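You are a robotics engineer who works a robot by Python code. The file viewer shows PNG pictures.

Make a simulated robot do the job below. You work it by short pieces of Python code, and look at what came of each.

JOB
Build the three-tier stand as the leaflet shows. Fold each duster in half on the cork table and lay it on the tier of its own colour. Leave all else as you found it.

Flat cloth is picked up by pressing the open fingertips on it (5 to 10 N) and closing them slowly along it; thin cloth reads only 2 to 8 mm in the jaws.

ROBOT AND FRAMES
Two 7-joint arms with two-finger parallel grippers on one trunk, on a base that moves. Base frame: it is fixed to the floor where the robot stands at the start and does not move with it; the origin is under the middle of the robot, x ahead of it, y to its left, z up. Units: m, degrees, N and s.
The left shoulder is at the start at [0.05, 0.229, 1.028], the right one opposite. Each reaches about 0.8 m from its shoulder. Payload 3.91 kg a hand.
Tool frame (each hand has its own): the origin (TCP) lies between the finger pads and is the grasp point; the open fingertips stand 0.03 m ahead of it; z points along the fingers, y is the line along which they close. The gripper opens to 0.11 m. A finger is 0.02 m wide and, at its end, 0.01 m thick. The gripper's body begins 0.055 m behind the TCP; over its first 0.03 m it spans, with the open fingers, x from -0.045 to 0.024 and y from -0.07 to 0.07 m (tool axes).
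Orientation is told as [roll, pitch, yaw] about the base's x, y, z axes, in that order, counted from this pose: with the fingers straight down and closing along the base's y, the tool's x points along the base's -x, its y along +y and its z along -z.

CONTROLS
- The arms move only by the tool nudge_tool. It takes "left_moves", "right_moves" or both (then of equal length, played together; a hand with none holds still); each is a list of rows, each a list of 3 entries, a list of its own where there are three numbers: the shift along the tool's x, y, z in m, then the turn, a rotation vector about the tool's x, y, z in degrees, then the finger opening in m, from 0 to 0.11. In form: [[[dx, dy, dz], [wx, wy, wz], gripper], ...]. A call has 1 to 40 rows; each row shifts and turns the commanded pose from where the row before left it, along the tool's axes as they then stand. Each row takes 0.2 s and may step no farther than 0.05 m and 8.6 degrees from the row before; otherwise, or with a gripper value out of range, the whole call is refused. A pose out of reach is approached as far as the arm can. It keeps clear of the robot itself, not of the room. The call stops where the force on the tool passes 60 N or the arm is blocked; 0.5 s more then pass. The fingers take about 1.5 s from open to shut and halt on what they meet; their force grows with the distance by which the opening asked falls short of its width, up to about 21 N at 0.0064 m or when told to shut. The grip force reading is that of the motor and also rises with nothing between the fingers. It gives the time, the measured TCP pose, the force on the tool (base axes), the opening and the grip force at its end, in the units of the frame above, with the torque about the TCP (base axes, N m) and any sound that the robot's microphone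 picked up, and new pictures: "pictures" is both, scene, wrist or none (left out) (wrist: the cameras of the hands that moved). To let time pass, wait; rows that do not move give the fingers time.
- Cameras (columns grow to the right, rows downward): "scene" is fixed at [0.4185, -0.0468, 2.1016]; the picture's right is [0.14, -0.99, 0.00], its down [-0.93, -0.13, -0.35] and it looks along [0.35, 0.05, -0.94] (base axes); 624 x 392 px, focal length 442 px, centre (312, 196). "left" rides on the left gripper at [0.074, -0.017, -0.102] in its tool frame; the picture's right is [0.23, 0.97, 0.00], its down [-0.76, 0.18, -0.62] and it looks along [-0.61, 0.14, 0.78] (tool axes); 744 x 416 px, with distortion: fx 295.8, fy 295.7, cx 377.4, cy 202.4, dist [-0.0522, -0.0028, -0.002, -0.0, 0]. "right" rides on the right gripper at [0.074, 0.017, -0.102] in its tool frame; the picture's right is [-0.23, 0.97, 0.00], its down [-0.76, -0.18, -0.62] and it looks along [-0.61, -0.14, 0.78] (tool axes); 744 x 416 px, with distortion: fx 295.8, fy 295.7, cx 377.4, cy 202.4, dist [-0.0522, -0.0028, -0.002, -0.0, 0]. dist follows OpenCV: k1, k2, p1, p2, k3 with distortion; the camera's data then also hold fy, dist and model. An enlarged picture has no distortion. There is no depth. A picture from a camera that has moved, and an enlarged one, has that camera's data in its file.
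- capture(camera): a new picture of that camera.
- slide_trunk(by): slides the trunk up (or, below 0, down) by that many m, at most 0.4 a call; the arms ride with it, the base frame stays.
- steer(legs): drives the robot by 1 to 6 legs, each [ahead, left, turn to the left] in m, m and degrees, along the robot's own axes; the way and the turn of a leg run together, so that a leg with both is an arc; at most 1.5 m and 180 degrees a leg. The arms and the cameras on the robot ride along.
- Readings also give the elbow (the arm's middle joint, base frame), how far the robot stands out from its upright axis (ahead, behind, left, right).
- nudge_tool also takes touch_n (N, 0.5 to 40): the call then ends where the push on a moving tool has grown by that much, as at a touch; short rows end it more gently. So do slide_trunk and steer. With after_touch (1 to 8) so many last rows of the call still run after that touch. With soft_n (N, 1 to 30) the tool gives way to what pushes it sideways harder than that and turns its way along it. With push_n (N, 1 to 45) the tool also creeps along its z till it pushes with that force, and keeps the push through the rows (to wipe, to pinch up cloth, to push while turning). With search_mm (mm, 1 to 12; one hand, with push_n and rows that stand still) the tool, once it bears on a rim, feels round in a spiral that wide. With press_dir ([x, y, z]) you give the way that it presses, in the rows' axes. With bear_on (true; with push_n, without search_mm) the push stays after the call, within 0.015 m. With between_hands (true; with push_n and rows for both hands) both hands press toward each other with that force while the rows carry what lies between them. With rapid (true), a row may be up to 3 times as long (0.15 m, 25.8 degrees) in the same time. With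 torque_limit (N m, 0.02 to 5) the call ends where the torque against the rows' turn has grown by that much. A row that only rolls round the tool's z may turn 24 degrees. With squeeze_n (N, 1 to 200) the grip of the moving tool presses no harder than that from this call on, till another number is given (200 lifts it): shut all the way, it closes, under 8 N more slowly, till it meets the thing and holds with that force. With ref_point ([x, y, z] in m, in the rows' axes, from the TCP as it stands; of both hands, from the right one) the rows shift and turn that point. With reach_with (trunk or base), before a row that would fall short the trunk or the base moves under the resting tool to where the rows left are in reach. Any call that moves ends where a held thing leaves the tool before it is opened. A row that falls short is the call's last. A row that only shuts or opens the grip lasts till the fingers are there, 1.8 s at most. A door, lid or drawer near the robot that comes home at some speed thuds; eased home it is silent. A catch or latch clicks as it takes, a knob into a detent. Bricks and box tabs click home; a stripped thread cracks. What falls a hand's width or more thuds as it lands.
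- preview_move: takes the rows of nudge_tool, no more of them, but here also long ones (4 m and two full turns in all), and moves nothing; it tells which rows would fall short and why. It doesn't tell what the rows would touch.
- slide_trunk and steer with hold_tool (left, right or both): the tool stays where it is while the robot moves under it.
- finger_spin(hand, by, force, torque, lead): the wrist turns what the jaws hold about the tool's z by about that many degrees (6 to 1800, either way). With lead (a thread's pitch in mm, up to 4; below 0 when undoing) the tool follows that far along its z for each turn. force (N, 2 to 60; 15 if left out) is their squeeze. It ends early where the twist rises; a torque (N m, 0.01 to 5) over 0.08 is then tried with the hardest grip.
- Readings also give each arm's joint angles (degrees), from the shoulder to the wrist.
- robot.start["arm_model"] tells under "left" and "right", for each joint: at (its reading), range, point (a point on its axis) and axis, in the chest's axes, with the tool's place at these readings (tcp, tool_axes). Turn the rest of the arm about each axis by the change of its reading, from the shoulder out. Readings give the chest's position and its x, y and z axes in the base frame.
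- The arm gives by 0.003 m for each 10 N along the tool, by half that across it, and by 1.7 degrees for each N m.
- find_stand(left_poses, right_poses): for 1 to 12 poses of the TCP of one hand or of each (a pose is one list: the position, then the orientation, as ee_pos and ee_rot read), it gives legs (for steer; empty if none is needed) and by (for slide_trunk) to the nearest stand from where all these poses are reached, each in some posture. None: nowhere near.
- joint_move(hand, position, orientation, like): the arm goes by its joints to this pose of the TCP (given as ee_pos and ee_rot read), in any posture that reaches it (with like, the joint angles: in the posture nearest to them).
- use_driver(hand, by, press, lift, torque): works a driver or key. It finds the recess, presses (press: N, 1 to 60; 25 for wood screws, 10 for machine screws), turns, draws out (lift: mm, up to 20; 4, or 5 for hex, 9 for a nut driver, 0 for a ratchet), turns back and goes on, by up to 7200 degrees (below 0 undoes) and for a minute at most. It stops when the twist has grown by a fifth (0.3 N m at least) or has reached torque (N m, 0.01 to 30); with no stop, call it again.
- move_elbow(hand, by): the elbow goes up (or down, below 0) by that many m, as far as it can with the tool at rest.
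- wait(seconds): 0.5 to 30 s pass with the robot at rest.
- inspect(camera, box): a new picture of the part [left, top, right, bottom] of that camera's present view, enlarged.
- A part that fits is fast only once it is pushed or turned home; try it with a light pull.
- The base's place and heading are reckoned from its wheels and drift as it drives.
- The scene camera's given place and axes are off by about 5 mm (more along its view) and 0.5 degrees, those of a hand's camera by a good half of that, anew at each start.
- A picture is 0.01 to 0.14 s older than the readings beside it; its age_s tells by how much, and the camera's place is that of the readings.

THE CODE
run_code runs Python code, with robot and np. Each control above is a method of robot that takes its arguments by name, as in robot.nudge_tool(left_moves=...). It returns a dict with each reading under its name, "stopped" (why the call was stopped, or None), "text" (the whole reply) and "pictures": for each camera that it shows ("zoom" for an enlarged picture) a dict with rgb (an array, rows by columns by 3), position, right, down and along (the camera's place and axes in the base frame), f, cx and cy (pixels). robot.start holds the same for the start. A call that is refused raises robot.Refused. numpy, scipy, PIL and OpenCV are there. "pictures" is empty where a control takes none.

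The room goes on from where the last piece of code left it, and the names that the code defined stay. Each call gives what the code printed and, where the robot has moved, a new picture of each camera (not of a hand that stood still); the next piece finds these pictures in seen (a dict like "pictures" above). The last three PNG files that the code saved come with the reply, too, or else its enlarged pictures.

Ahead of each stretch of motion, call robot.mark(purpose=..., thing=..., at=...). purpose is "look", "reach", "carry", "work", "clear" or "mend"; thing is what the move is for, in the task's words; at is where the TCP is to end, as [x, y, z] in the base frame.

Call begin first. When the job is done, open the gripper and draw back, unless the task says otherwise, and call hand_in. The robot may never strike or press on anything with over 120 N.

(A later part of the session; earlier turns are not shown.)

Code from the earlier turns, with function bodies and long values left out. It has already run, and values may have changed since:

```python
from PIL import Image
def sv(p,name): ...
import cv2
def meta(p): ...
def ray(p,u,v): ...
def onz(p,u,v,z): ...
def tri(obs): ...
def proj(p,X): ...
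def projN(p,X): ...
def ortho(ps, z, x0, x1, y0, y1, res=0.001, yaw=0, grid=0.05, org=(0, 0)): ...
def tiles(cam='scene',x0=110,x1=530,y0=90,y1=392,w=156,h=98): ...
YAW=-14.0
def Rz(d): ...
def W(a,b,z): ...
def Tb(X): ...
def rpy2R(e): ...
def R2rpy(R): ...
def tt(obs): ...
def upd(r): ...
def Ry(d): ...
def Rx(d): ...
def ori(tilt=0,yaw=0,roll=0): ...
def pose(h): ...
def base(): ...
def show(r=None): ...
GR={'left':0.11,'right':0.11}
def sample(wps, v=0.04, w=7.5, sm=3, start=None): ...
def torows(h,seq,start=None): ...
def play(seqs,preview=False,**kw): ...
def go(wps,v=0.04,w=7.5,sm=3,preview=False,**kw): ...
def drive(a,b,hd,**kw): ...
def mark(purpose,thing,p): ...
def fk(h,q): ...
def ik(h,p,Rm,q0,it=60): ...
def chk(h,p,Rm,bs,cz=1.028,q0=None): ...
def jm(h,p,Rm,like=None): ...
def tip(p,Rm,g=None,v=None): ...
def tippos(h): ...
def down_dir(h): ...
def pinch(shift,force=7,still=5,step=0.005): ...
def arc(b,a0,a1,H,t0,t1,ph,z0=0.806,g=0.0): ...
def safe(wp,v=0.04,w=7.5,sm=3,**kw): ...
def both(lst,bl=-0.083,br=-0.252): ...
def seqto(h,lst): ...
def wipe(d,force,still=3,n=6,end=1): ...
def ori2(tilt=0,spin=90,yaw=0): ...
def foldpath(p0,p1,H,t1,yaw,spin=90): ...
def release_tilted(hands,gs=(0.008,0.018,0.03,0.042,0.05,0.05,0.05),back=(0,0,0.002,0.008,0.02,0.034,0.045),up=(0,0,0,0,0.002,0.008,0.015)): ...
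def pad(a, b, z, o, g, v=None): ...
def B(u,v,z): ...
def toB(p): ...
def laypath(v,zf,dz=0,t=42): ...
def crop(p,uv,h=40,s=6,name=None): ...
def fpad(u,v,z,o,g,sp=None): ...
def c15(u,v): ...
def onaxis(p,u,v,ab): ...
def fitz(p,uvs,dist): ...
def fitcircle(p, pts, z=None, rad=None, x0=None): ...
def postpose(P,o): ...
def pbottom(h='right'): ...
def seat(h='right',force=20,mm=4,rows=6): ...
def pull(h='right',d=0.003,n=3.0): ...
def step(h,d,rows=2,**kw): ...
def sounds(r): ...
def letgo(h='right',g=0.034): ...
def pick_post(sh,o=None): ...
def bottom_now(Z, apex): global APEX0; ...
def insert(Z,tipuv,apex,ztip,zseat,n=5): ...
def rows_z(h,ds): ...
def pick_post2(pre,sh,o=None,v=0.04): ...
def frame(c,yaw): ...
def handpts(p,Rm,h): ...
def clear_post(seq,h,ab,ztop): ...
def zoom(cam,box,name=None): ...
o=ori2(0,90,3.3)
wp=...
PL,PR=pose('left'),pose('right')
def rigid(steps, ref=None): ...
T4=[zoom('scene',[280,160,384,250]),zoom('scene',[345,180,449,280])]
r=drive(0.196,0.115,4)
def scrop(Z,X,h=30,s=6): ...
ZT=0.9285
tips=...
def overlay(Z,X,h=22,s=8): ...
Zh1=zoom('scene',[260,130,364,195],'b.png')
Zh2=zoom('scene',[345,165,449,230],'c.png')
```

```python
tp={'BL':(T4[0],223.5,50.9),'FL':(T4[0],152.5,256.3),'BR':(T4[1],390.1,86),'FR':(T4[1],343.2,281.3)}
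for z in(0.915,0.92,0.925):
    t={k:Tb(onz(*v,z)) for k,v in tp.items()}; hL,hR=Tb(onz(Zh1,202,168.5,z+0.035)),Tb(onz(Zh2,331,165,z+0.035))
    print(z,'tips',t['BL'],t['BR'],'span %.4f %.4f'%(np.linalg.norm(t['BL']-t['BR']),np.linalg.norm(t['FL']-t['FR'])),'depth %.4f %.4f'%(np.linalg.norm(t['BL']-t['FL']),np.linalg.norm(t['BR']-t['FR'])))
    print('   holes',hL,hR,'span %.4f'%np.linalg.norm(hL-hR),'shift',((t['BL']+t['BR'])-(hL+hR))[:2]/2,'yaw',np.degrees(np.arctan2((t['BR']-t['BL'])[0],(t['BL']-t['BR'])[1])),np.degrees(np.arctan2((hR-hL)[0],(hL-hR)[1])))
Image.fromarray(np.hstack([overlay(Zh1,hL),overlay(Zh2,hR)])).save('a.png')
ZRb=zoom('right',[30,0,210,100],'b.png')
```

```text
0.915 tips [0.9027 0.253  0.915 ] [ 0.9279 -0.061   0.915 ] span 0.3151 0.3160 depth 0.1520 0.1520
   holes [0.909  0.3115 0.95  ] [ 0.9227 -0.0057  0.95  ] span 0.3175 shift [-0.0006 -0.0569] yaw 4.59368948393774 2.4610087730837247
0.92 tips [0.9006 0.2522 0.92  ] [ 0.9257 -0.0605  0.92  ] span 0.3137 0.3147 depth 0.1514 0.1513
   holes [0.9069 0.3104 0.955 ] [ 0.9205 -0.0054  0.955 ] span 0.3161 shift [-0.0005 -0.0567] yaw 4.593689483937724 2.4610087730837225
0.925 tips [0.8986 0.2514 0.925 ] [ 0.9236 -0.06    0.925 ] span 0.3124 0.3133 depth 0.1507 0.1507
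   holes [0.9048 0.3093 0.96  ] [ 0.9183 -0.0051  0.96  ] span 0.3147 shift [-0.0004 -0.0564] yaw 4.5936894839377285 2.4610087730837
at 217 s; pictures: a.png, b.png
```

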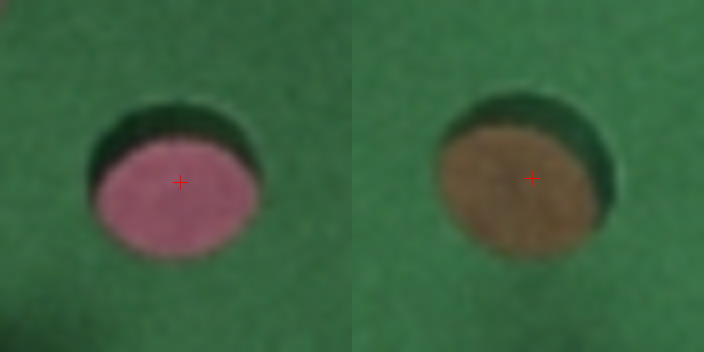

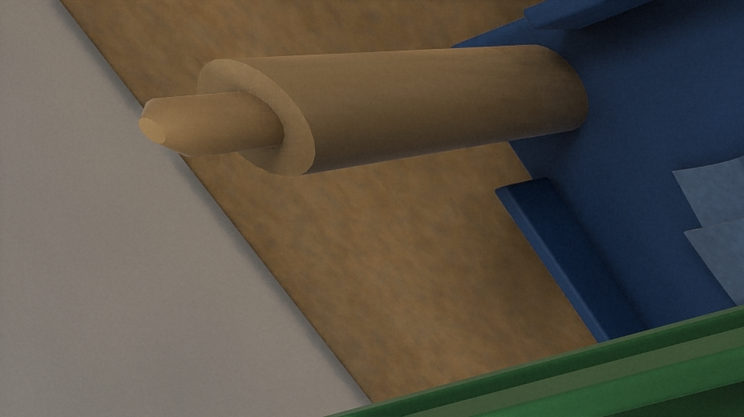

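```python
def backmid():
    L_,R_=pose('left')[0],pose('right')[0]; m=(L_+R_)/2; d=(L_-R_)[:2]; d/=np.linalg.norm(d)
    return np.r_[m[:2]+0.168*np.array([d[1],-d[0]])+0.002*d,m[2]-0.03]
r=safe(rigid([((0.0019,-0.0564,-0.012),2.13,0,0),((0.0019,-0.0564,-0.029),2.13,0,0,0.01)],ref=backmid()),v=0.018); show(r)
Zh1=zoom('scene',[275,140,379,205]); Zh2=zoom('scene',[355,170,459,235])
Image.fromarray(np.hstack([overlay(Zh1,Tb(onz(*tp['BL'],0.92))),overlay(Zh2,Tb(onz(*tp['BR'],0.92)))])).save('a.png')
ZRb=zoom('right',[260,30,384,100],'b.png'); ZRc=zoom('right',[20,90,144,160],'c.png')
```

```text
8 rows; every row is in reach
t 218.9 stopped: None
left p [0.7233 0.1861 0.9719] rpy [-0.5  0.  94.4] w 0.0038 grip 21.1 F [-0.1  1.6 -1.5] T [-0.12  0.14  0.05] q [117.9, 9.0, -111.7, 66.0, -58.5, 86.9, -38.5] elb [0.504 0.395 1.166]
right p [ 0.7383 -0.0417  0.9737] rpy [-0.4  0.  93.9] w 0.0038 grip 20.9 F [-0.1 -1.1 -2.4] T [-0.14  0.18 -0.02] q [101.5, 33.6, -83.1, 77.8, 96.5, -104.6, -44.6] elb [ 0.533 -0.248  1.084]
base [0.199 0.113 3.7  ] chest z 1.0283
  > left joints allow a turn about the tool's z of: [140.0, -220.0]
  > right joints allow a turn about the tool's z of: [220.0, -120.0]
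at 219 s; pictures: scene, right, left, a.png, b.png, c.png
```

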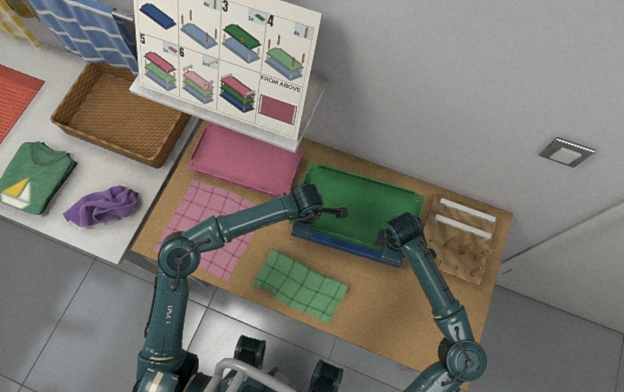

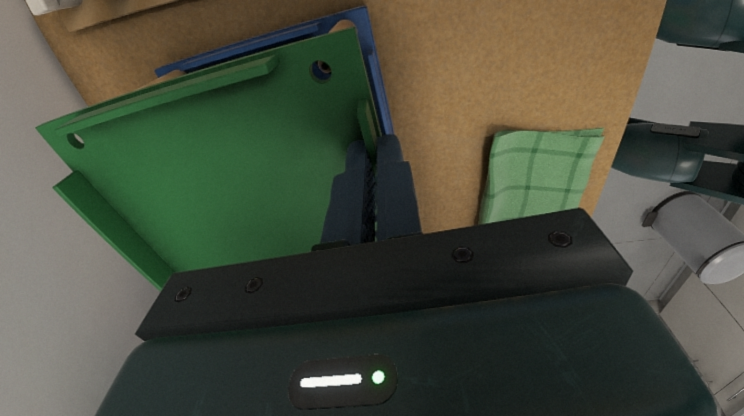

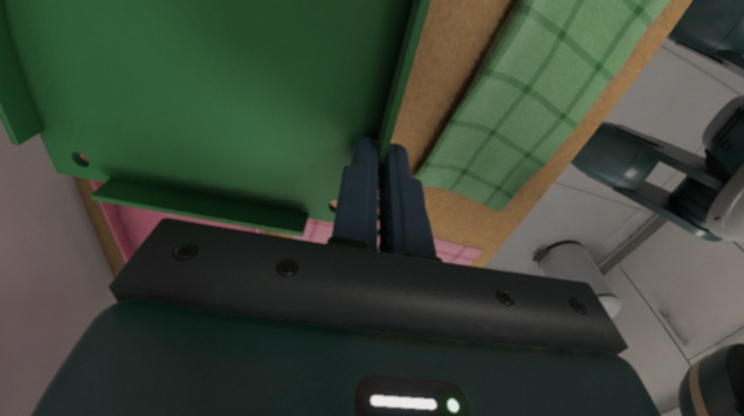

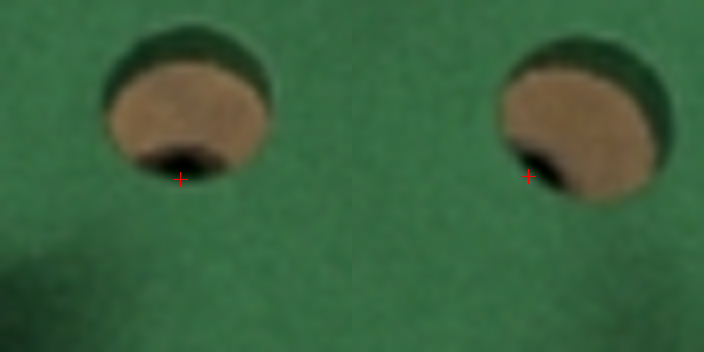

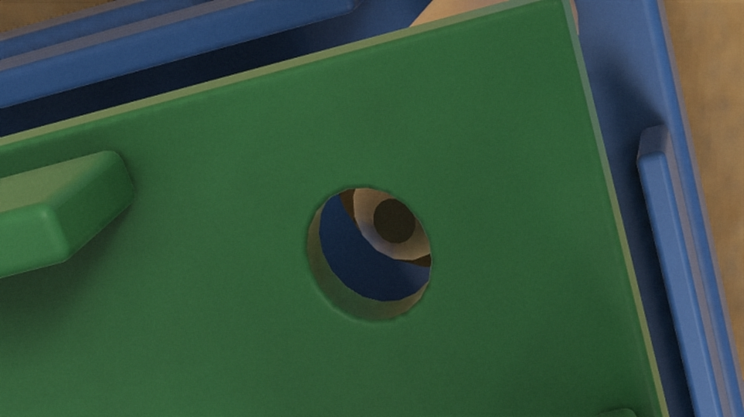

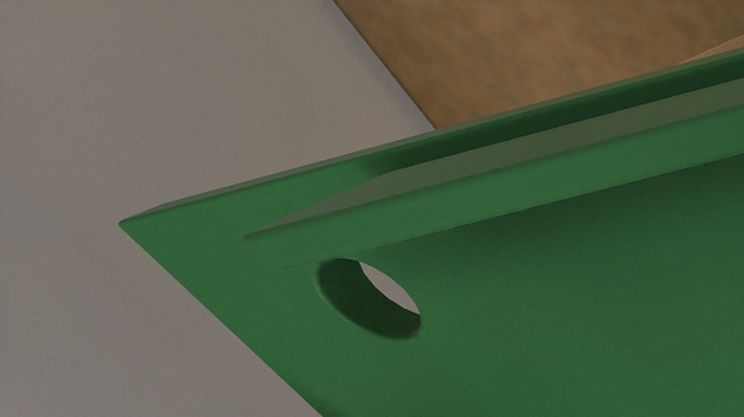

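```python
def frompx(Z,X,px,h=22,s=8):
    uv=proj(Z,W(*X)); return np.round(uv)-h+(np.array(px,float)+0.5)/s-0.5
tBL,tBR=Tb(onz(*tp['BL'],0.92)),Tb(onz(*tp['BR'],0.92))
hL=Tb(onz(Zh1,*frompx(Zh1,tBL,(188,103)),0.933)); hR=Tb(onz(Zh2,*frompx(Zh2,tBR,(587-352,121)),0.933))
print('BL',tBL-hL,'BR',tBR-hR,'span',np.linalg.norm(hL-hR))
zt=pose('right')[0][2]-0.0428+0.005
print('FR',Tb(onz(ZRb,394,221,zt-0.013))-Tb(onz(ZRb,369,253,zt)))
```

```text
BL [ 0.0004  0.0007 -0.013 ] BR [ 0.001   0.0009 -0.013 ] span 0.3138894333687731
FR [ 0.0001  0.0008 -0.013 ]
at 219 s; pictures: none, as the robot has not moved
```

```python
z0=pose('right')[0][2],pose('left')[0][2]
mark('work','green tray',(0.731,0.073,0.944))
r=safe(rigid([((0.0005,0.0008,-0.005),0,0,0),((0.0005,0.0008,-0.036),0,0,0)]),v=0.004,sm=1,touch_n=4.5); show(r)
print('sank',pose('right')[0][2]-z0[0],pose('left')[0][2]-z0[1])
Zh1=zoom('scene',[285,150,425,270],'a.png'); ZRb=zoom('right',[20,0,400,214],'b.png'); ZLb=zoom('left',[20,60,400,274],'c.png')
```

```text
10 rows; every row is in reach
t 221.3 stopped: stopped in row 10 (left hand): the force on the tool changed by as much as was asked; the commanded pose now lies on the row's line, as far along as the tool got
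left p [0.7237 0.187  0.9457] rpy [-0.6  0.  94.4] w 0.0038 grip 20.8 F [-0.6  0.   0.6] T [-0.14  0.07  0.01] q [115.8, 9.7, -112.6, 68.2, -60.2, 83.9, -37.4] elb [0.509 0.398 1.156]
right p [ 0.739  -0.0405  0.9478] rpy [-0.5  0.  93.9] w 0.0038 grip 21.0 F [ 0.2  0.5 -2. ] T [-0.14  0.16 -0.04] q [99.8, 34.4, -85.1, 79.6, 95.8, -101.3, -44.1] elb [ 0.533 -0.253  1.075]
base [0.199 0.113 3.7  ] chest z 1.0282
  > left joints allow a turn about the tool's z of: [140.0, -220.0]
  > right joints allow a turn about the tool's z of: [220.0, -120.0]
  > stopped in row 10 (left hand): the force on the tool changed by as much as was asked; the commanded pose now lies on the row's line, as far along as the tool got
sank -0.025900000000000034 -0.0262
at 221 s; pictures: scene, right, left, a.png, b.png, c.png
```

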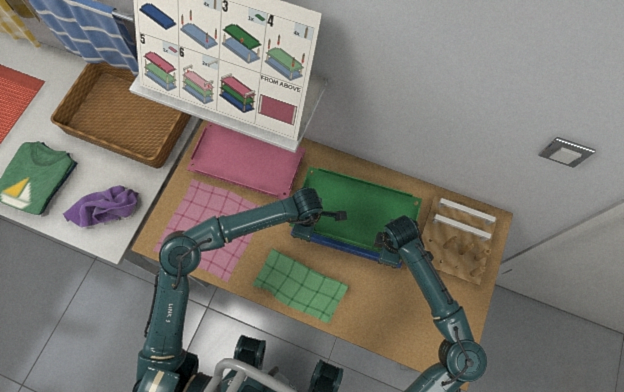

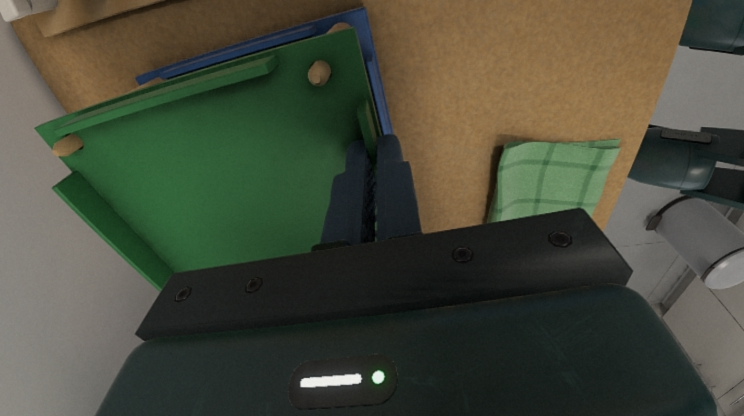

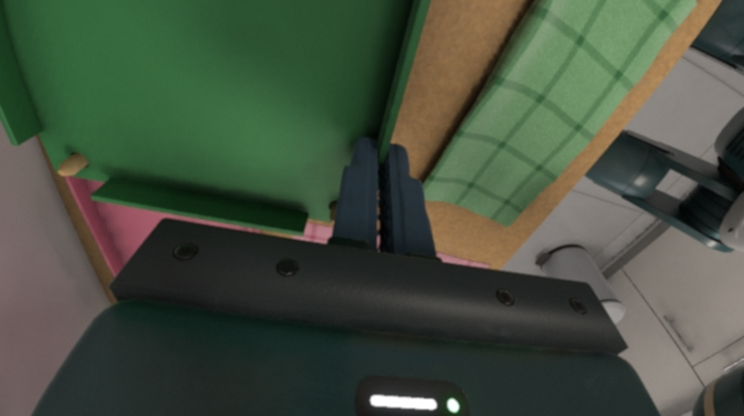

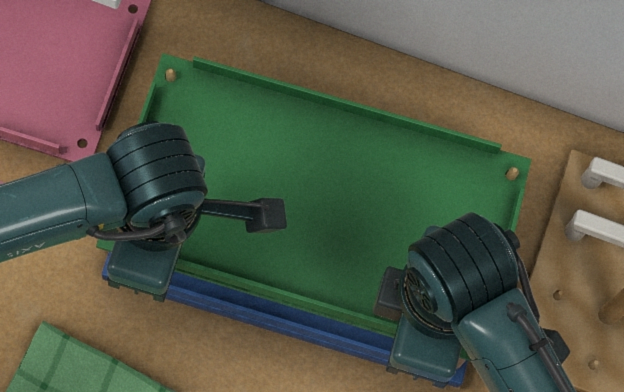

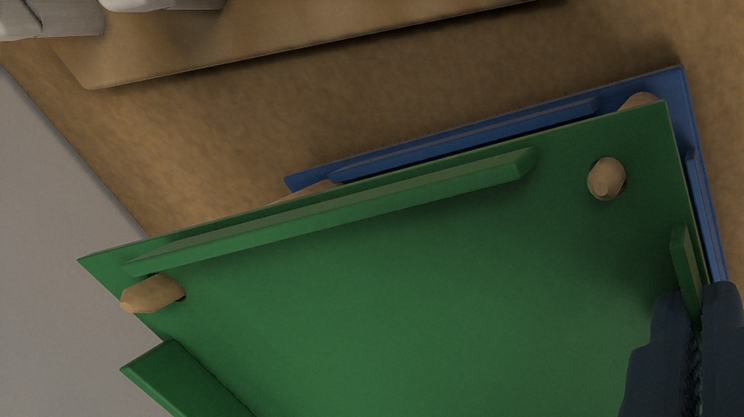

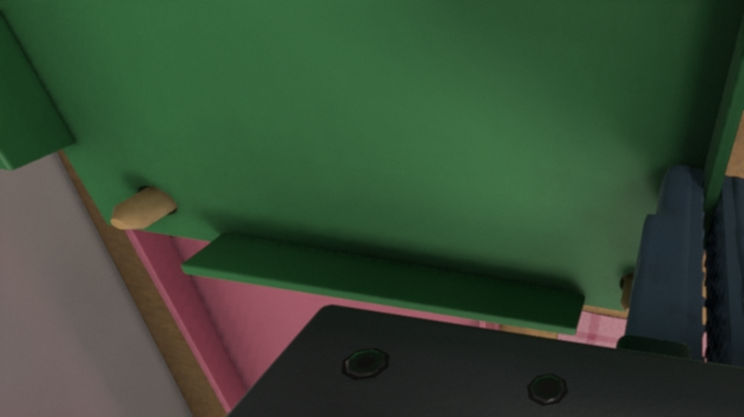

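```python
Rr=robot.capture(camera='right')['pictures']['right']; Ll=robot.capture(camera='left')['pictures']['left']
print('fold R',Tb(onz(Rr,502,148,0.804)),Tb(onz(Rr,493,200,0.804)),'L',Tb(onz(Ll,424,187,0.808)),Tb(onz(Ll,450,145,0.808)))
r=upd(robot.nudge_tool(right_moves=rows_z('right',[-0.003,0]),left_moves=rows_z('left',[-0.0005,0]))); show(r)
TRAY_G=((pose('left')[0]+pose('right')[0])/2).copy(); print(TRAY_G)
mark('clear','green tray',(0.70,0.12,0.99))
PL,PR=pose('left'),pose('right'); r=play({'left':[(PL[0],PL[1],0.022)],'right':[(PR[0],PR[1],0.022)]})
PL,PR=pose('left'),pose('right')
mark('reach','green duster',(0.63,0.16,0.835))
o=ori2(0,90,-3)
wp={'left':[(PL[0]+[0,0,0.036],PL[1],0.024,0.02),tip((0.635,0.235,0.965),o,0.04),tip((0.627,0.25,0.90),o,0.044),tip((0.630,0.252,0.83),o,0.044,0.025)],
    'right':[(PR[0]+[0,0,0.036],PR[1],0.024,0.02),tip((0.63,0.035,0.965),o,0.04),tip((0.617,0.058,0.90),o,0.044),tip((0.617,0.06,0.83),o,0.044,0.025)]}
r=safe(wp,v=0.035); show(r)
Zh1=zoom('scene',[285,150,425,270],'a.png')
```

```text
fold R [0.6333 0.033  0.804 ] [0.6367 0.0951 0.804 ] L [0.6512 0.2653 0.808 ] [0.6472 0.215  0.808 ]
t 221.8 stopped: None
left p [0.7237 0.1871 0.9457] rpy [-0.6  0.  94.5] w 0.0038 grip 21.1 F [0.2 0.4 0.2] T [-0.16  0.04  0.06] q [115.8, 9.7, -112.6, 68.2, -60.2, 83.9, -37.3] elb [0.509 0.398 1.156]
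right p [ 0.7393 -0.0404  0.9477] rpy [-0.6  0.  94. ] w 0.0038 grip 21.1 F [-1.2 -0.5  3.4] T [-0.16  0.23  0.  ] q [99.7, 34.3, -85.1, 79.5, 95.7, -101.3, -44.2] elb [ 0.533 -0.251  1.075]
base [0.199 0.113 3.7  ] chest z 1.0283
  > left joints allow a turn about the tool's z of: [140.0, -220.0]
  > right joints allow a turn about the tool's z of: [220.0, -120.0]
[0.7315 0.0734 0.9467]
13 rows; every row is in reach
t 225.8 stopped: None
left p [0.63   0.2522 0.8599] rpy [-0.2  0.  86.8] w 0.0438 grip 0.0 F [-0.3  0.2 -0.1] T [-0.03 -0.05  0.  ] q [115.6, 28.7, -118.3, 103.2, -70.8, 70.9, -31.2] elb [0.478 0.495 1.141]
right p [0.6161 0.06   0.8569] rpy [-0.2 -0.1 87.2] w 0.0436 grip 0.1 F [-0.2  0.  -0.1] T [-0.   -0.03 -0.01] q [94.0, 30.5, -91.3, 107.1, 93.4, -89.5, -6.8] elb [ 0.546 -0.233  1.048]
base [0.2   0.113 3.7  ] chest z 1.0284
  > left joints allow a turn about the tool's z of: [140.0, -220.0]
  > right joints allow a turn about the tool's z of: [180.0, -160.0]
at 226 s; pictures: scene, right, left, a.png
```

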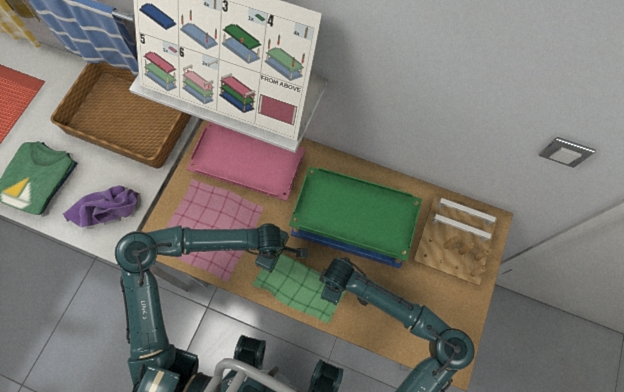

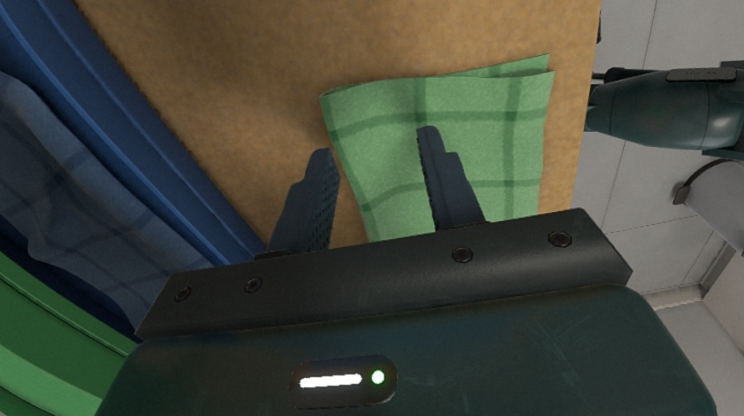

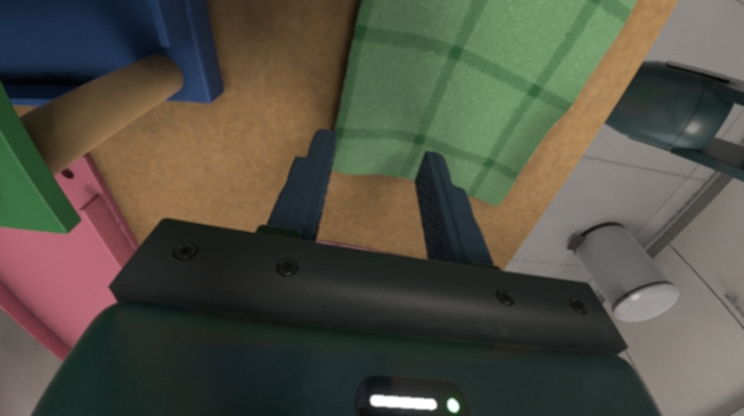

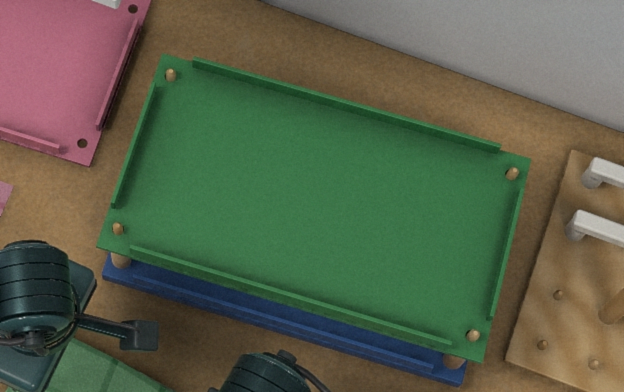

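```python
Ll,Rr=seen['left'],seen['right']
fl=Tb(onz(Ll,336,135,0.808)); fr=Tb(onz(Rr,333,140,0.806))
print('fold L',fl,'corner',Tb(onz(Ll,333,171,0.808)),'R',fr,'corner',Tb(onz(Rr,320,97,0.806)))
g=0.040; o=ori2(0,90,-3)
wp={'left':[pad(fl[0]+0.005,0.252,0.82,o,g),pad(fl[0]+0.005,0.252,0.8075,o,g)],'right':[pad(fr[0]+0.005,0.055,0.82,o,g),pad(fr[0]+0.005,0.055,0.809,o,g)]}
r=safe(wp,v=0.015,sm=2)
mark('work','green duster',(0.61,0.155,0.834))
r=pinch({'left':(-0.016,0.001,0),'right':(-0.016,0.001,0)},force=7,still=4,step=0.004); show(r); print(tippos('left'),tippos('right'))
zoom('left',[290,80,470,182],'a.png'); zoom('right',[280,60,460,162],'b.png');
```

```text
fold L [0.6535 0.2558 0.808 ] corner [0.6532 0.2804 0.808 ] R [0.6403 0.0548 0.806 ] corner [0.638  0.0299 0.806 ]
3 rows; every row is in reach
t 230.3 stopped: None
left p [0.6246 0.2529 0.8336] rpy [-0.2  0.1 87.1] w 0.0046 grip 6.5 F [ 4.1 -1.7  7.3] T [-0.02 -0.12 -0.04] q [112.9, 28.8, -119.6, 104.6, -74.1, 68.3, -29.1] elb [0.483 0.497 1.129]
right p [0.6119 0.0579 0.8355] rpy [ 0.1 -0.4 87. ] w 0.0116 grip 19.8 F [3.8 2.4 8.4] T [ 0.05  0.04 -0.02] q [91.4, 31.2, -92.3, 108.3, 90.9, -87.8, -6.2] elb [ 0.544 -0.236  1.035]
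base [0.199 0.113 3.7  ] chest z 1.0284
  > left joints allow a turn about the tool's z of: [140.0, -210.0]
  > right joints allow a turn about the tool's z of: [170.0, -160.0]
[0.6247 0.2529 0.8036] [0.6118 0.0582 0.8055]
at 230 s; pictures: scene, right, left, a.png, b.png
```

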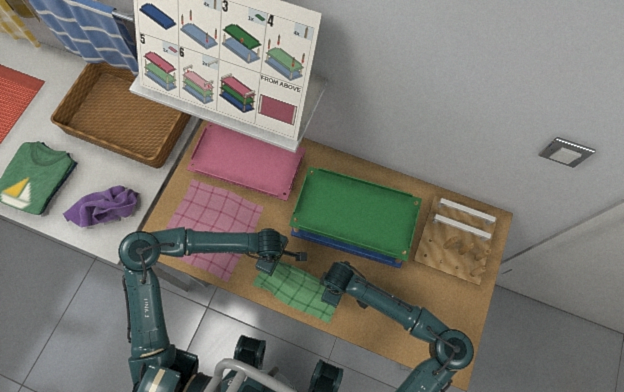

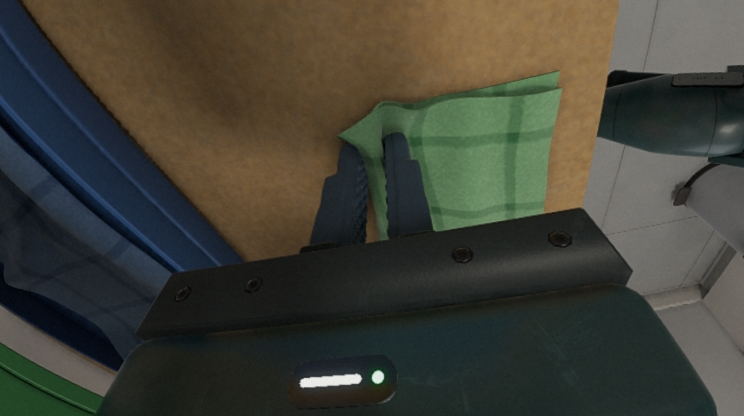

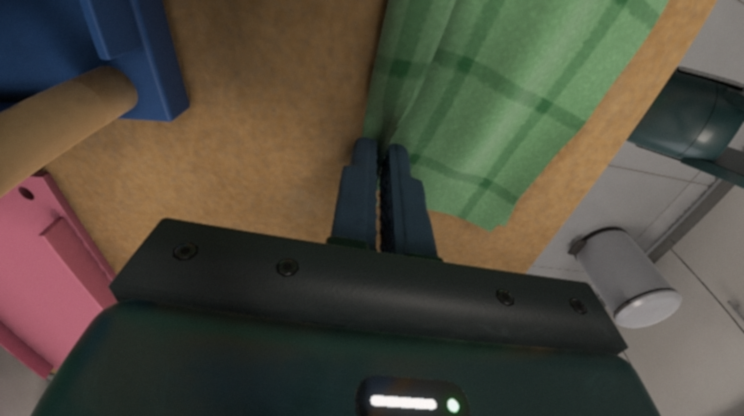

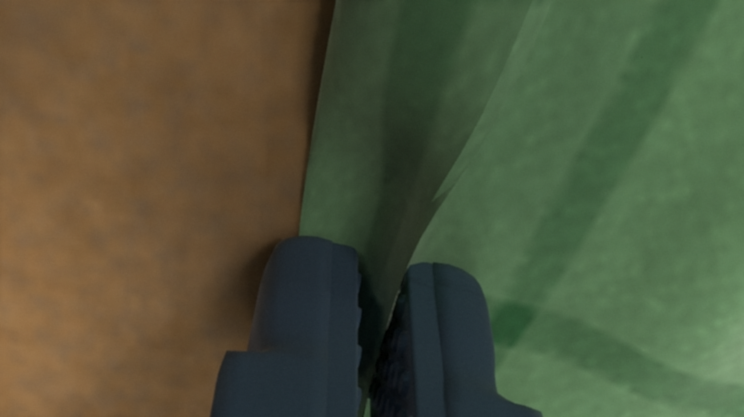

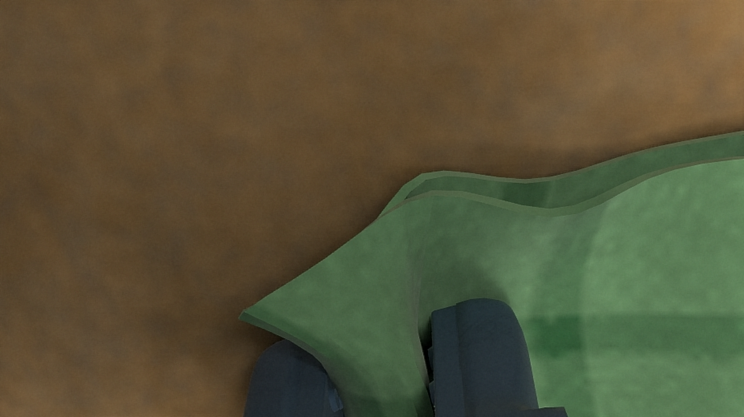

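```python
BC=np.array([0.8232,0.0818]); BY=4.0; ZG_=0.915
mark('carry','green duster',B(-0.05,0,0.95))
wp={'left':[tip((0.622,0.253,0.82),o,0.0,0.008),tip((0.605,0.254,0.865),o,0.0,0.016)],'right':[tip((0.609,0.058,0.822),o,0.0,0.008),tip((0.592,0.059,0.867),o,0.0,0.016)]}
r=safe(wp,sm=2); show(r); print(tippos('left'),tippos('right'))
zoom('left',[250,40,570,220],'a.png'); zoom('right',[250,30,570,210],'b.png');
```

```text
7 rows; every row is in reach
t 232.1 stopped: None
left p [0.6023 0.2546 0.8922] rpy [ 0.4  0.  87.2] w 0.0032 grip 3.6 F [-0.4 -0.1 -0.2] T [-0.08 -0.03  0.01] q [119.3, 31.9, -115.2, 108.7, -68.5, 74.9, -28.2] elb [0.462 0.51  1.154]
right p [0.5901 0.0578 0.8931] rpy [ 0.1  0.2 87.1] w 0.0108 grip 18.2 F [ 0.1  0.8 -0.1] T [-0.    0.01 -0.02] q [96.8, 31.4, -87.3, 111.9, 97.7, -93.8, -2.5] elb [ 0.543 -0.238  1.062]
base [0.199 0.113 3.7  ] chest z 1.0283
  > left joints allow a turn about the tool's z of: [140.0, -220.0]
  > right joints allow a turn about the tool's z of: [200.0, -170.0]
[0.6021 0.2546 0.8622] [0.59   0.0577 0.8631]
at 232 s; pictures: scene, right, left, a.png, b.png
```

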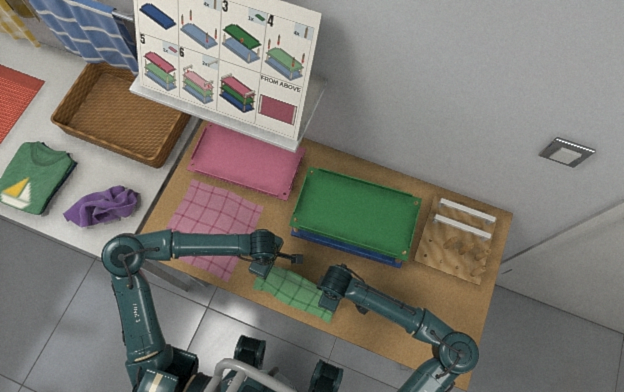

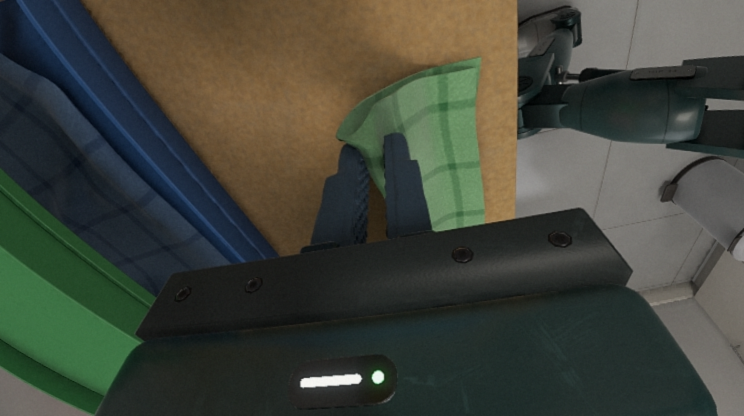

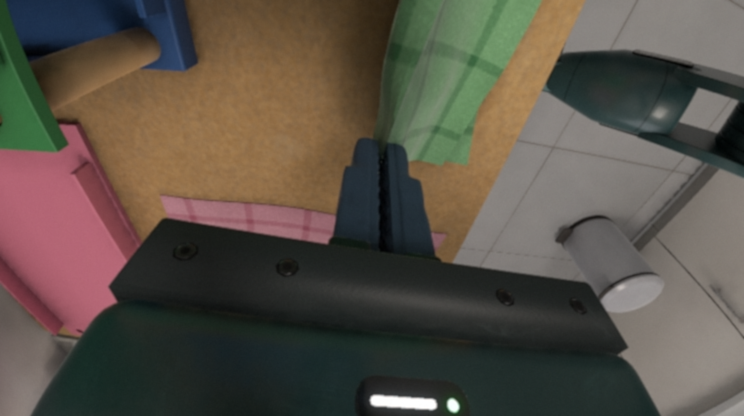

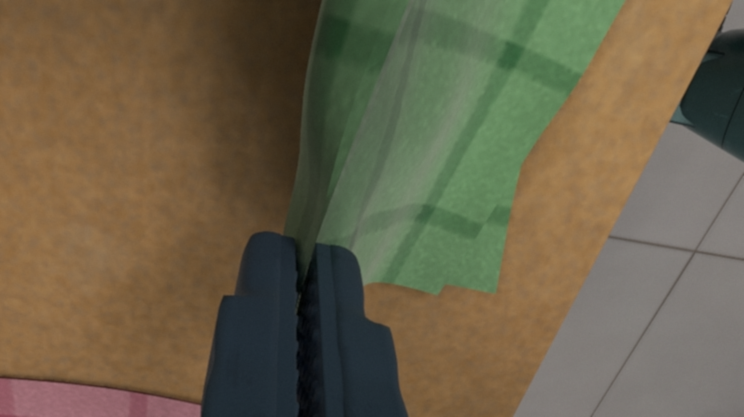

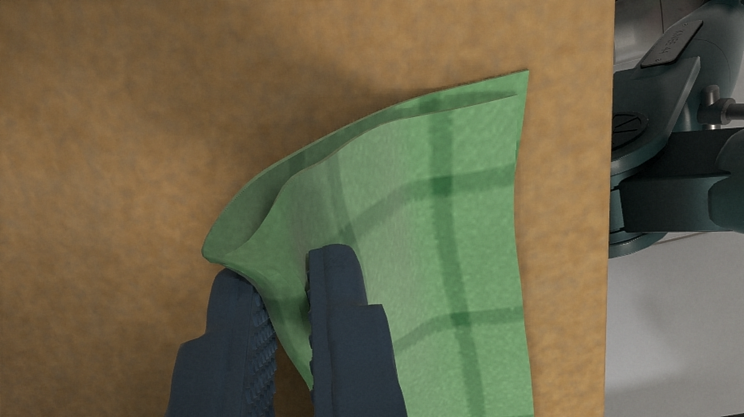

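```python
wp={'left':[tip((0.60,0.253,0.92),ori2(5,90,-2),0.0),tip((0.625,0.24,0.99),ori2(14,90,0),0.0)],'right':[tip((0.591,0.058,0.921),ori2(5,90,-2),0.0),tip((0.625,0.045,0.991),ori2(14,90,0),0.0)]}
r=safe(wp,v=0.02); show(r); print(tippos('left'),tippos('right'))
ZLh=zoom('left',[250,0,570,200],'a.png'); ZRh=zoom('right',[250,0,570,210],'b.png'); zoom('scene',[255,215,375,315],'c.png');
```

```text
9 rows; every row is in reach
t 234.3 stopped: None
left p [0.6181 0.2401 1.0183] rpy [-13.8   0.   90.1] w 0.0032 grip 4.1 F [-0.2  0.3 -0.2] T [-0.05 -0.03 -0.02] q [133.2, 30.9, -109.0, 106.1, -66.2, 80.0, -24.6] elb [0.426 0.502 1.212]
right p [0.618  0.0454 1.0203] rpy [-13.7   0.2  90. ] w 0.0108 grip 17.7 F [0.1 0.1 0. ] T [-0.01  0.03 -0.01] q [110.2, 31.7, -80.0, 107.8, 99.3, -102.0, -9.0] elb [ 0.526 -0.24   1.126]
base [0.199 0.113 3.7  ] chest z 1.0283
  > left joints allow a turn about the tool's z of: [150.0, -220.0]
  > right joints allow a turn about the tool's z of: [180.0, -160.0]
[0.6252 0.2401 0.9892] [0.6251 0.0453 0.9912]
at 235 s; pictures: scene, right, left, a.png, b.png, c.png
```

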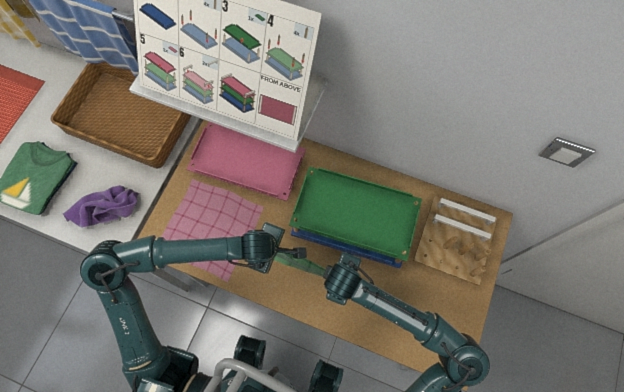

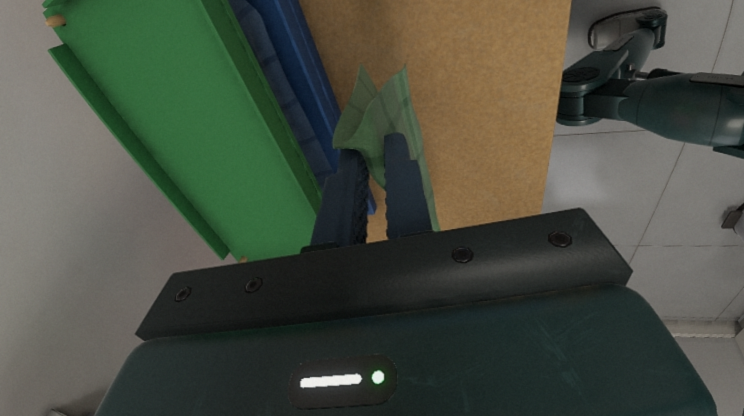

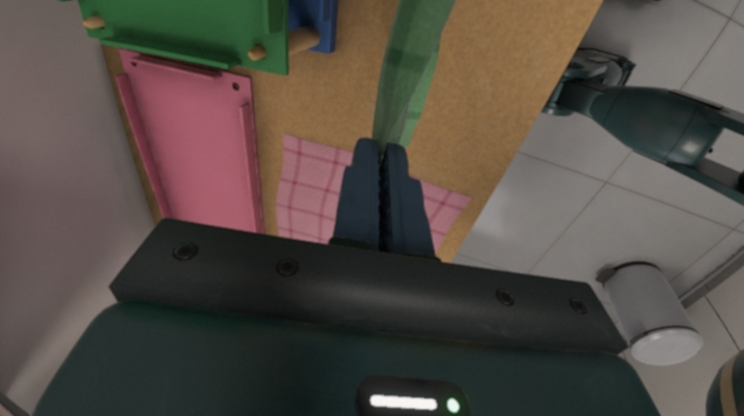

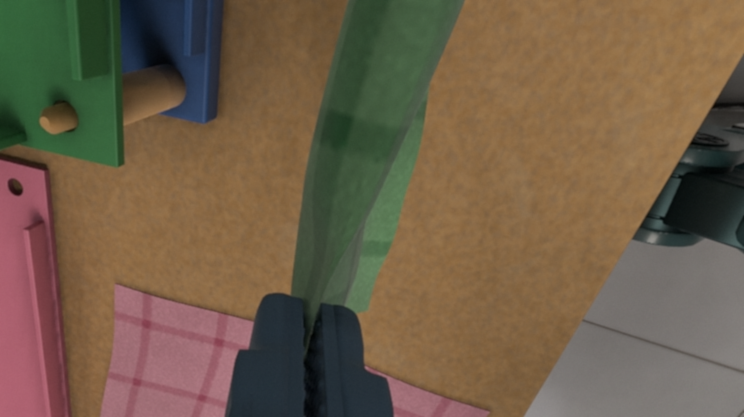

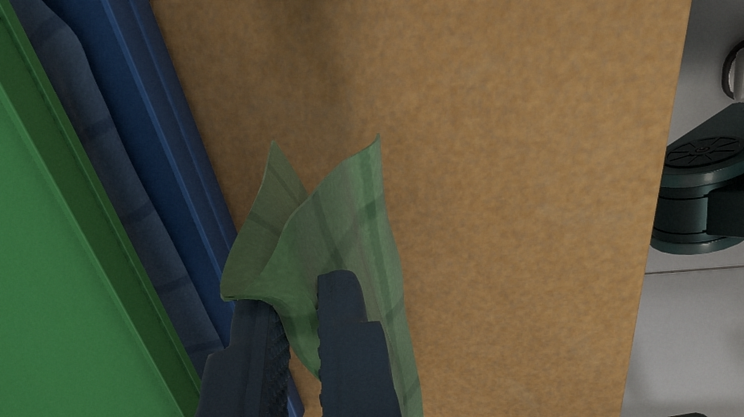

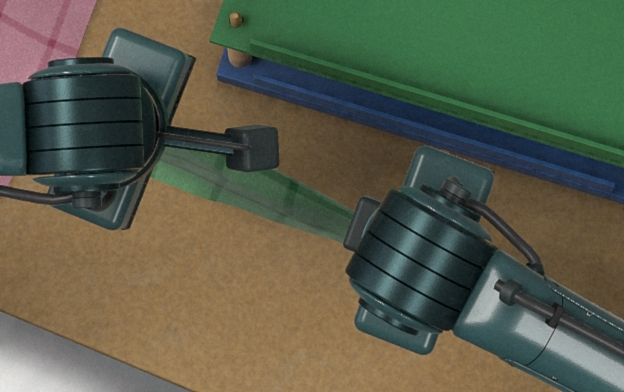

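```python
vl,vr=0.0975,-0.0975
def over(v,dz=0): return [tip(B(-0.17,v+0.04,1.06+dz),ori2(28,90,2),0.0),tip(B(-0.08,v+0.008,1.078+dz),ori2(38,90,BY),0.0),tip(B(0.045,v,1.072+dz),ori2(42,90,BY),0.0),tip(B(0.06,v,1.056+dz),ori2(42,90,BY),0.0,0.012)]
r=safe({'left':over(vl),'right':over(vr,0.002)},v=0.022,sm=4); show(r); print(toB(tippos('left')),toB(tippos('right')))
ZLh=zoom('left',[280,0,640,220],'a.png'); ZRh=zoom('right',[280,0,640,220],'b.png'); zoom('scene',[280,135,430,265],'c.png');
```

```text
19 rows; every row is in reach
t 239.6 stopped: None
left p [0.8563 0.1812 1.0792] rpy [-42.2  -0.1  93.7] w 0.0032 grip 3.2 F [-0.1 -0.3  0.5] T [0.03 0.05 0.03] q [121.4, 3.2, -110.7, 53.9, -86.3, 66.5, -38.3] elb [0.498 0.362 1.183]
right p [ 0.87   -0.0131  1.0809] rpy [-42.3   0.1  94. ] w 0.011 grip 18.6 F [ 0.2  0.4 -0.1] T [-0.04  0.04  0.  ] q [108.4, 27.1, -84.1, 68.4, 72.0, -77.5, -48.1] elb [ 0.537 -0.216  1.12 ]
base [0.199 0.113 3.7  ] chest z 1.0278
  > left joints allow a turn about the tool's z of: [130.0, -210.0]
  > right joints allow a turn about the tool's z of: [270.0, -120.0]
[0.0601 0.0968 1.057 ] [ 0.0603 -0.098   1.0587]
at 240 s; pictures: scene, right, left, a.png, b.png, c.png
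```

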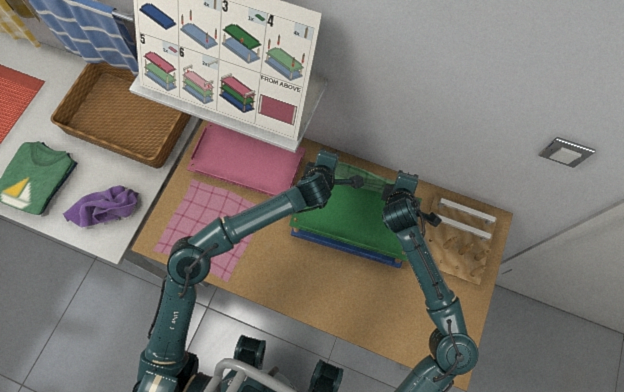

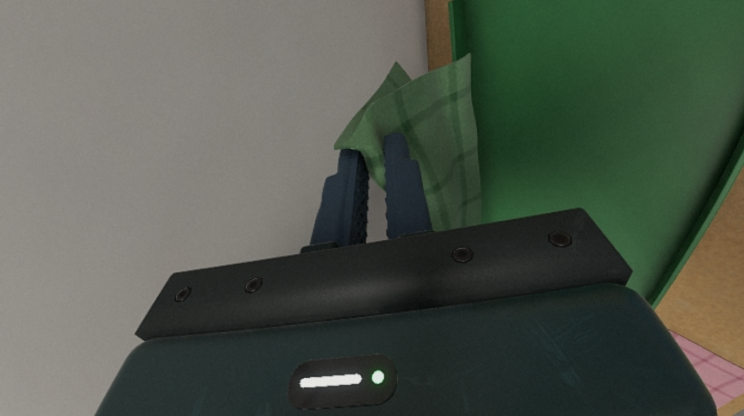

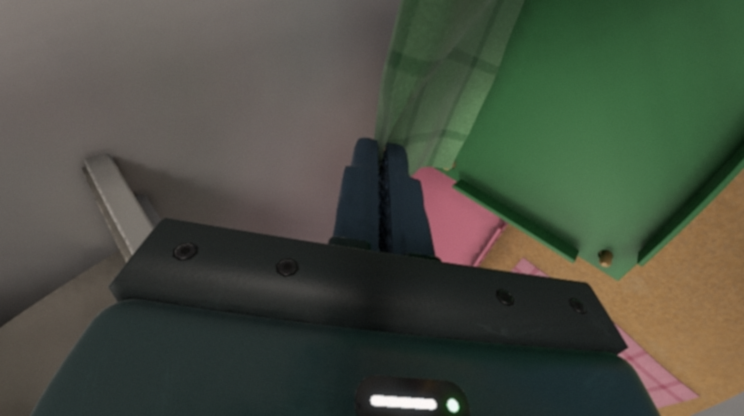

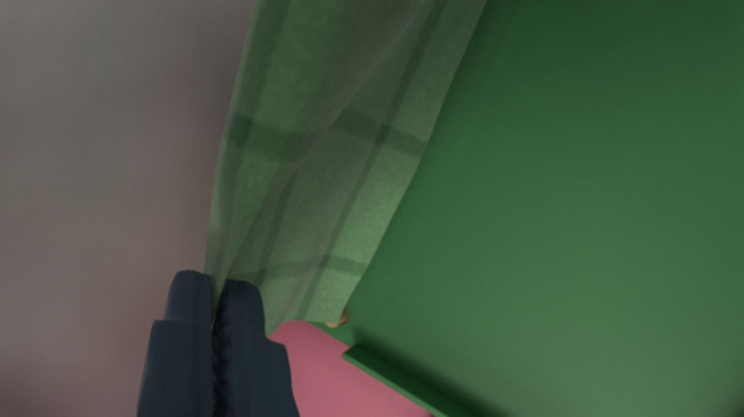

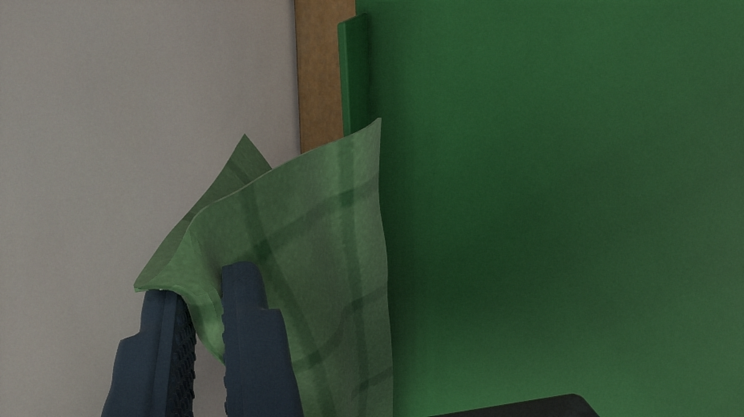

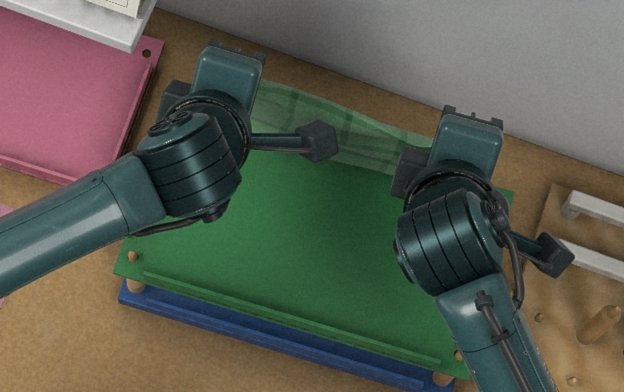

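```python
def laypath2(v,zf,dz=0):
    o_=ori2(42,90,BY)
    return [tip(B(0.056,v,zf+0.122+dz),o_,0.0),tip(B(0.03,v,zf+0.096+dz),o_,0.0),tip(B(-0.012,v,zf+0.054+dz),o_,0.0),tip(B(-0.05,v,zf+0.016+dz),ori2(40,90,BY),0.0)]
r=safe({'left':laypath2(vl,ZG_),'right':laypath2(vr,ZG_,0.002)},v=0.016); show(r); print(toB(tippos('left')),toB(tippos('right')))
zoom('scene',[280,160,430,275],'c.png');
```

```text
13 rows; every row is in reach
t 242.9 stopped: None
left p [0.7469 0.174  0.9537] rpy [-40.4   0.2  94. ] w 0.0032 grip 3.3 F [ 0.  -0.2  0.6] T [-0.    0.06  0.01] q [125.0, 12.4, -120.3, 95.8, -99.6, 59.6, -2.2] elb [0.484 0.412 1.196]
right p [ 0.7597 -0.0193  0.9561] rpy [-40.    0.1  93.8] w 0.011 grip 18.6 F [0.3 0.3 0. ] T [-0.05  0.06 -0.01] q [99.9, 43.9, -88.8, 107.4, 62.9, -78.1, -23.9] elb [ 0.507 -0.297  1.07 ]
base [0.199 0.113 3.7  ] chest z 1.0286
  > left joints allow a turn about the tool's z of: [170.0, -180.0]
  > right joints allow a turn about the tool's z of: [240.0, -150.0]
[-0.0502  0.0972  0.9309] [-0.0511 -0.0965  0.9331]
at 243 s; pictures: scene, right, left, c.png
```

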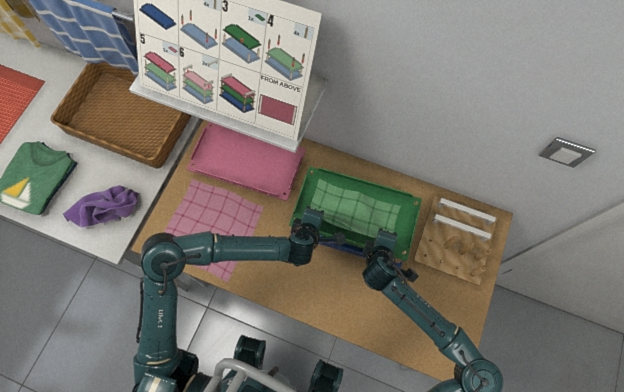

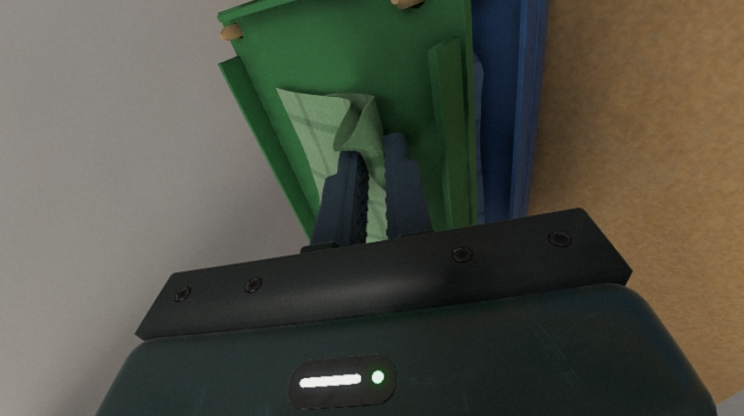

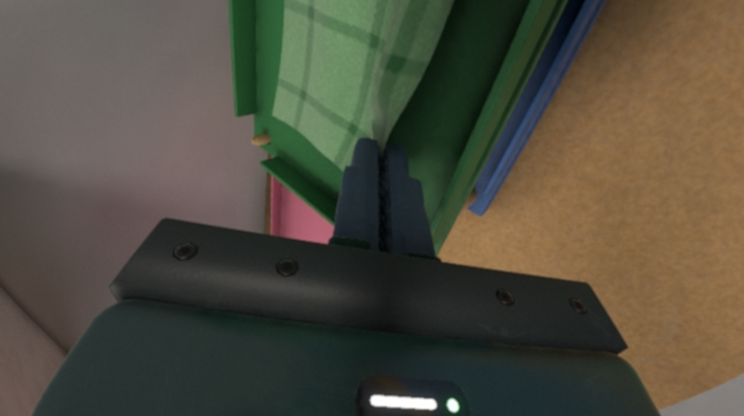

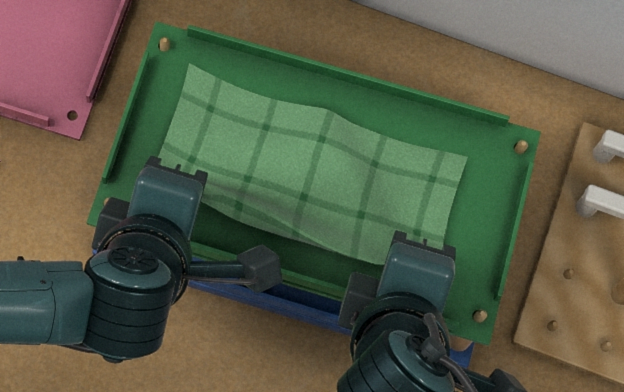

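```python
mark('clear','green duster',B(-0.14,0,1.05))
sq=release_tilted(['left','right'],gs=(0.014,0.022,0.03,0.036,0.04,0.04,0.04,0.04,0.04),back=(0,0,0.002,0.008,0.02,0.04,0.062,0.078,0.085),up=(0,0,0,0,0.002,0.008,0.016,0.022,0.025))
pr=play(sq,preview=True)
r=play(sq); show(r)
Z=zoom('scene',[300,168,415,255])
Image.fromarray(ortho([Z],0.908,-0.11,0.11,-0.18,0.18,res=0.0004,yaw=YAW+4.6,grid=0.02,org=W(0.8385,0.091,0)[:2])).save('c.png')
zoom('right',[300,0,560,180],'a.png'); zoom('left',[300,0,560,180],'b.png');
```

```text
9 rows; every row is in reach
t 245.0 stopped: None
left p [0.7076 0.1713 1.0567] rpy [-40.4   0.2  94. ] w 0.04 grip 0.1 F [0.  0.  0.4] T [-0.01  0.03  0.  ] q [134.8, 15.9, -111.7, 96.9, -88.0, 69.3, -9.9] elb [0.446 0.428 1.237]
right p [ 0.7205 -0.0227  1.0593] rpy [-39.9  -0.1  94. ] w 0.0398 grip 0.0 F [0.4 0.4 0. ] T [-0.05  0.07 -0.02] q [109.7, 44.0, -80.6, 108.2, 74.9, -89.7, -27.1] elb [ 0.495 -0.297  1.111]
base [0.199 0.113 3.7  ] chest z 1.0286
  > left joints allow a turn about the tool's z of: [160.0, -180.0]
  > right joints allow a turn about the tool's z of: [200.0, -140.0]
at 245 s; pictures: scene, right, left, c.png, a.png, b.png
```

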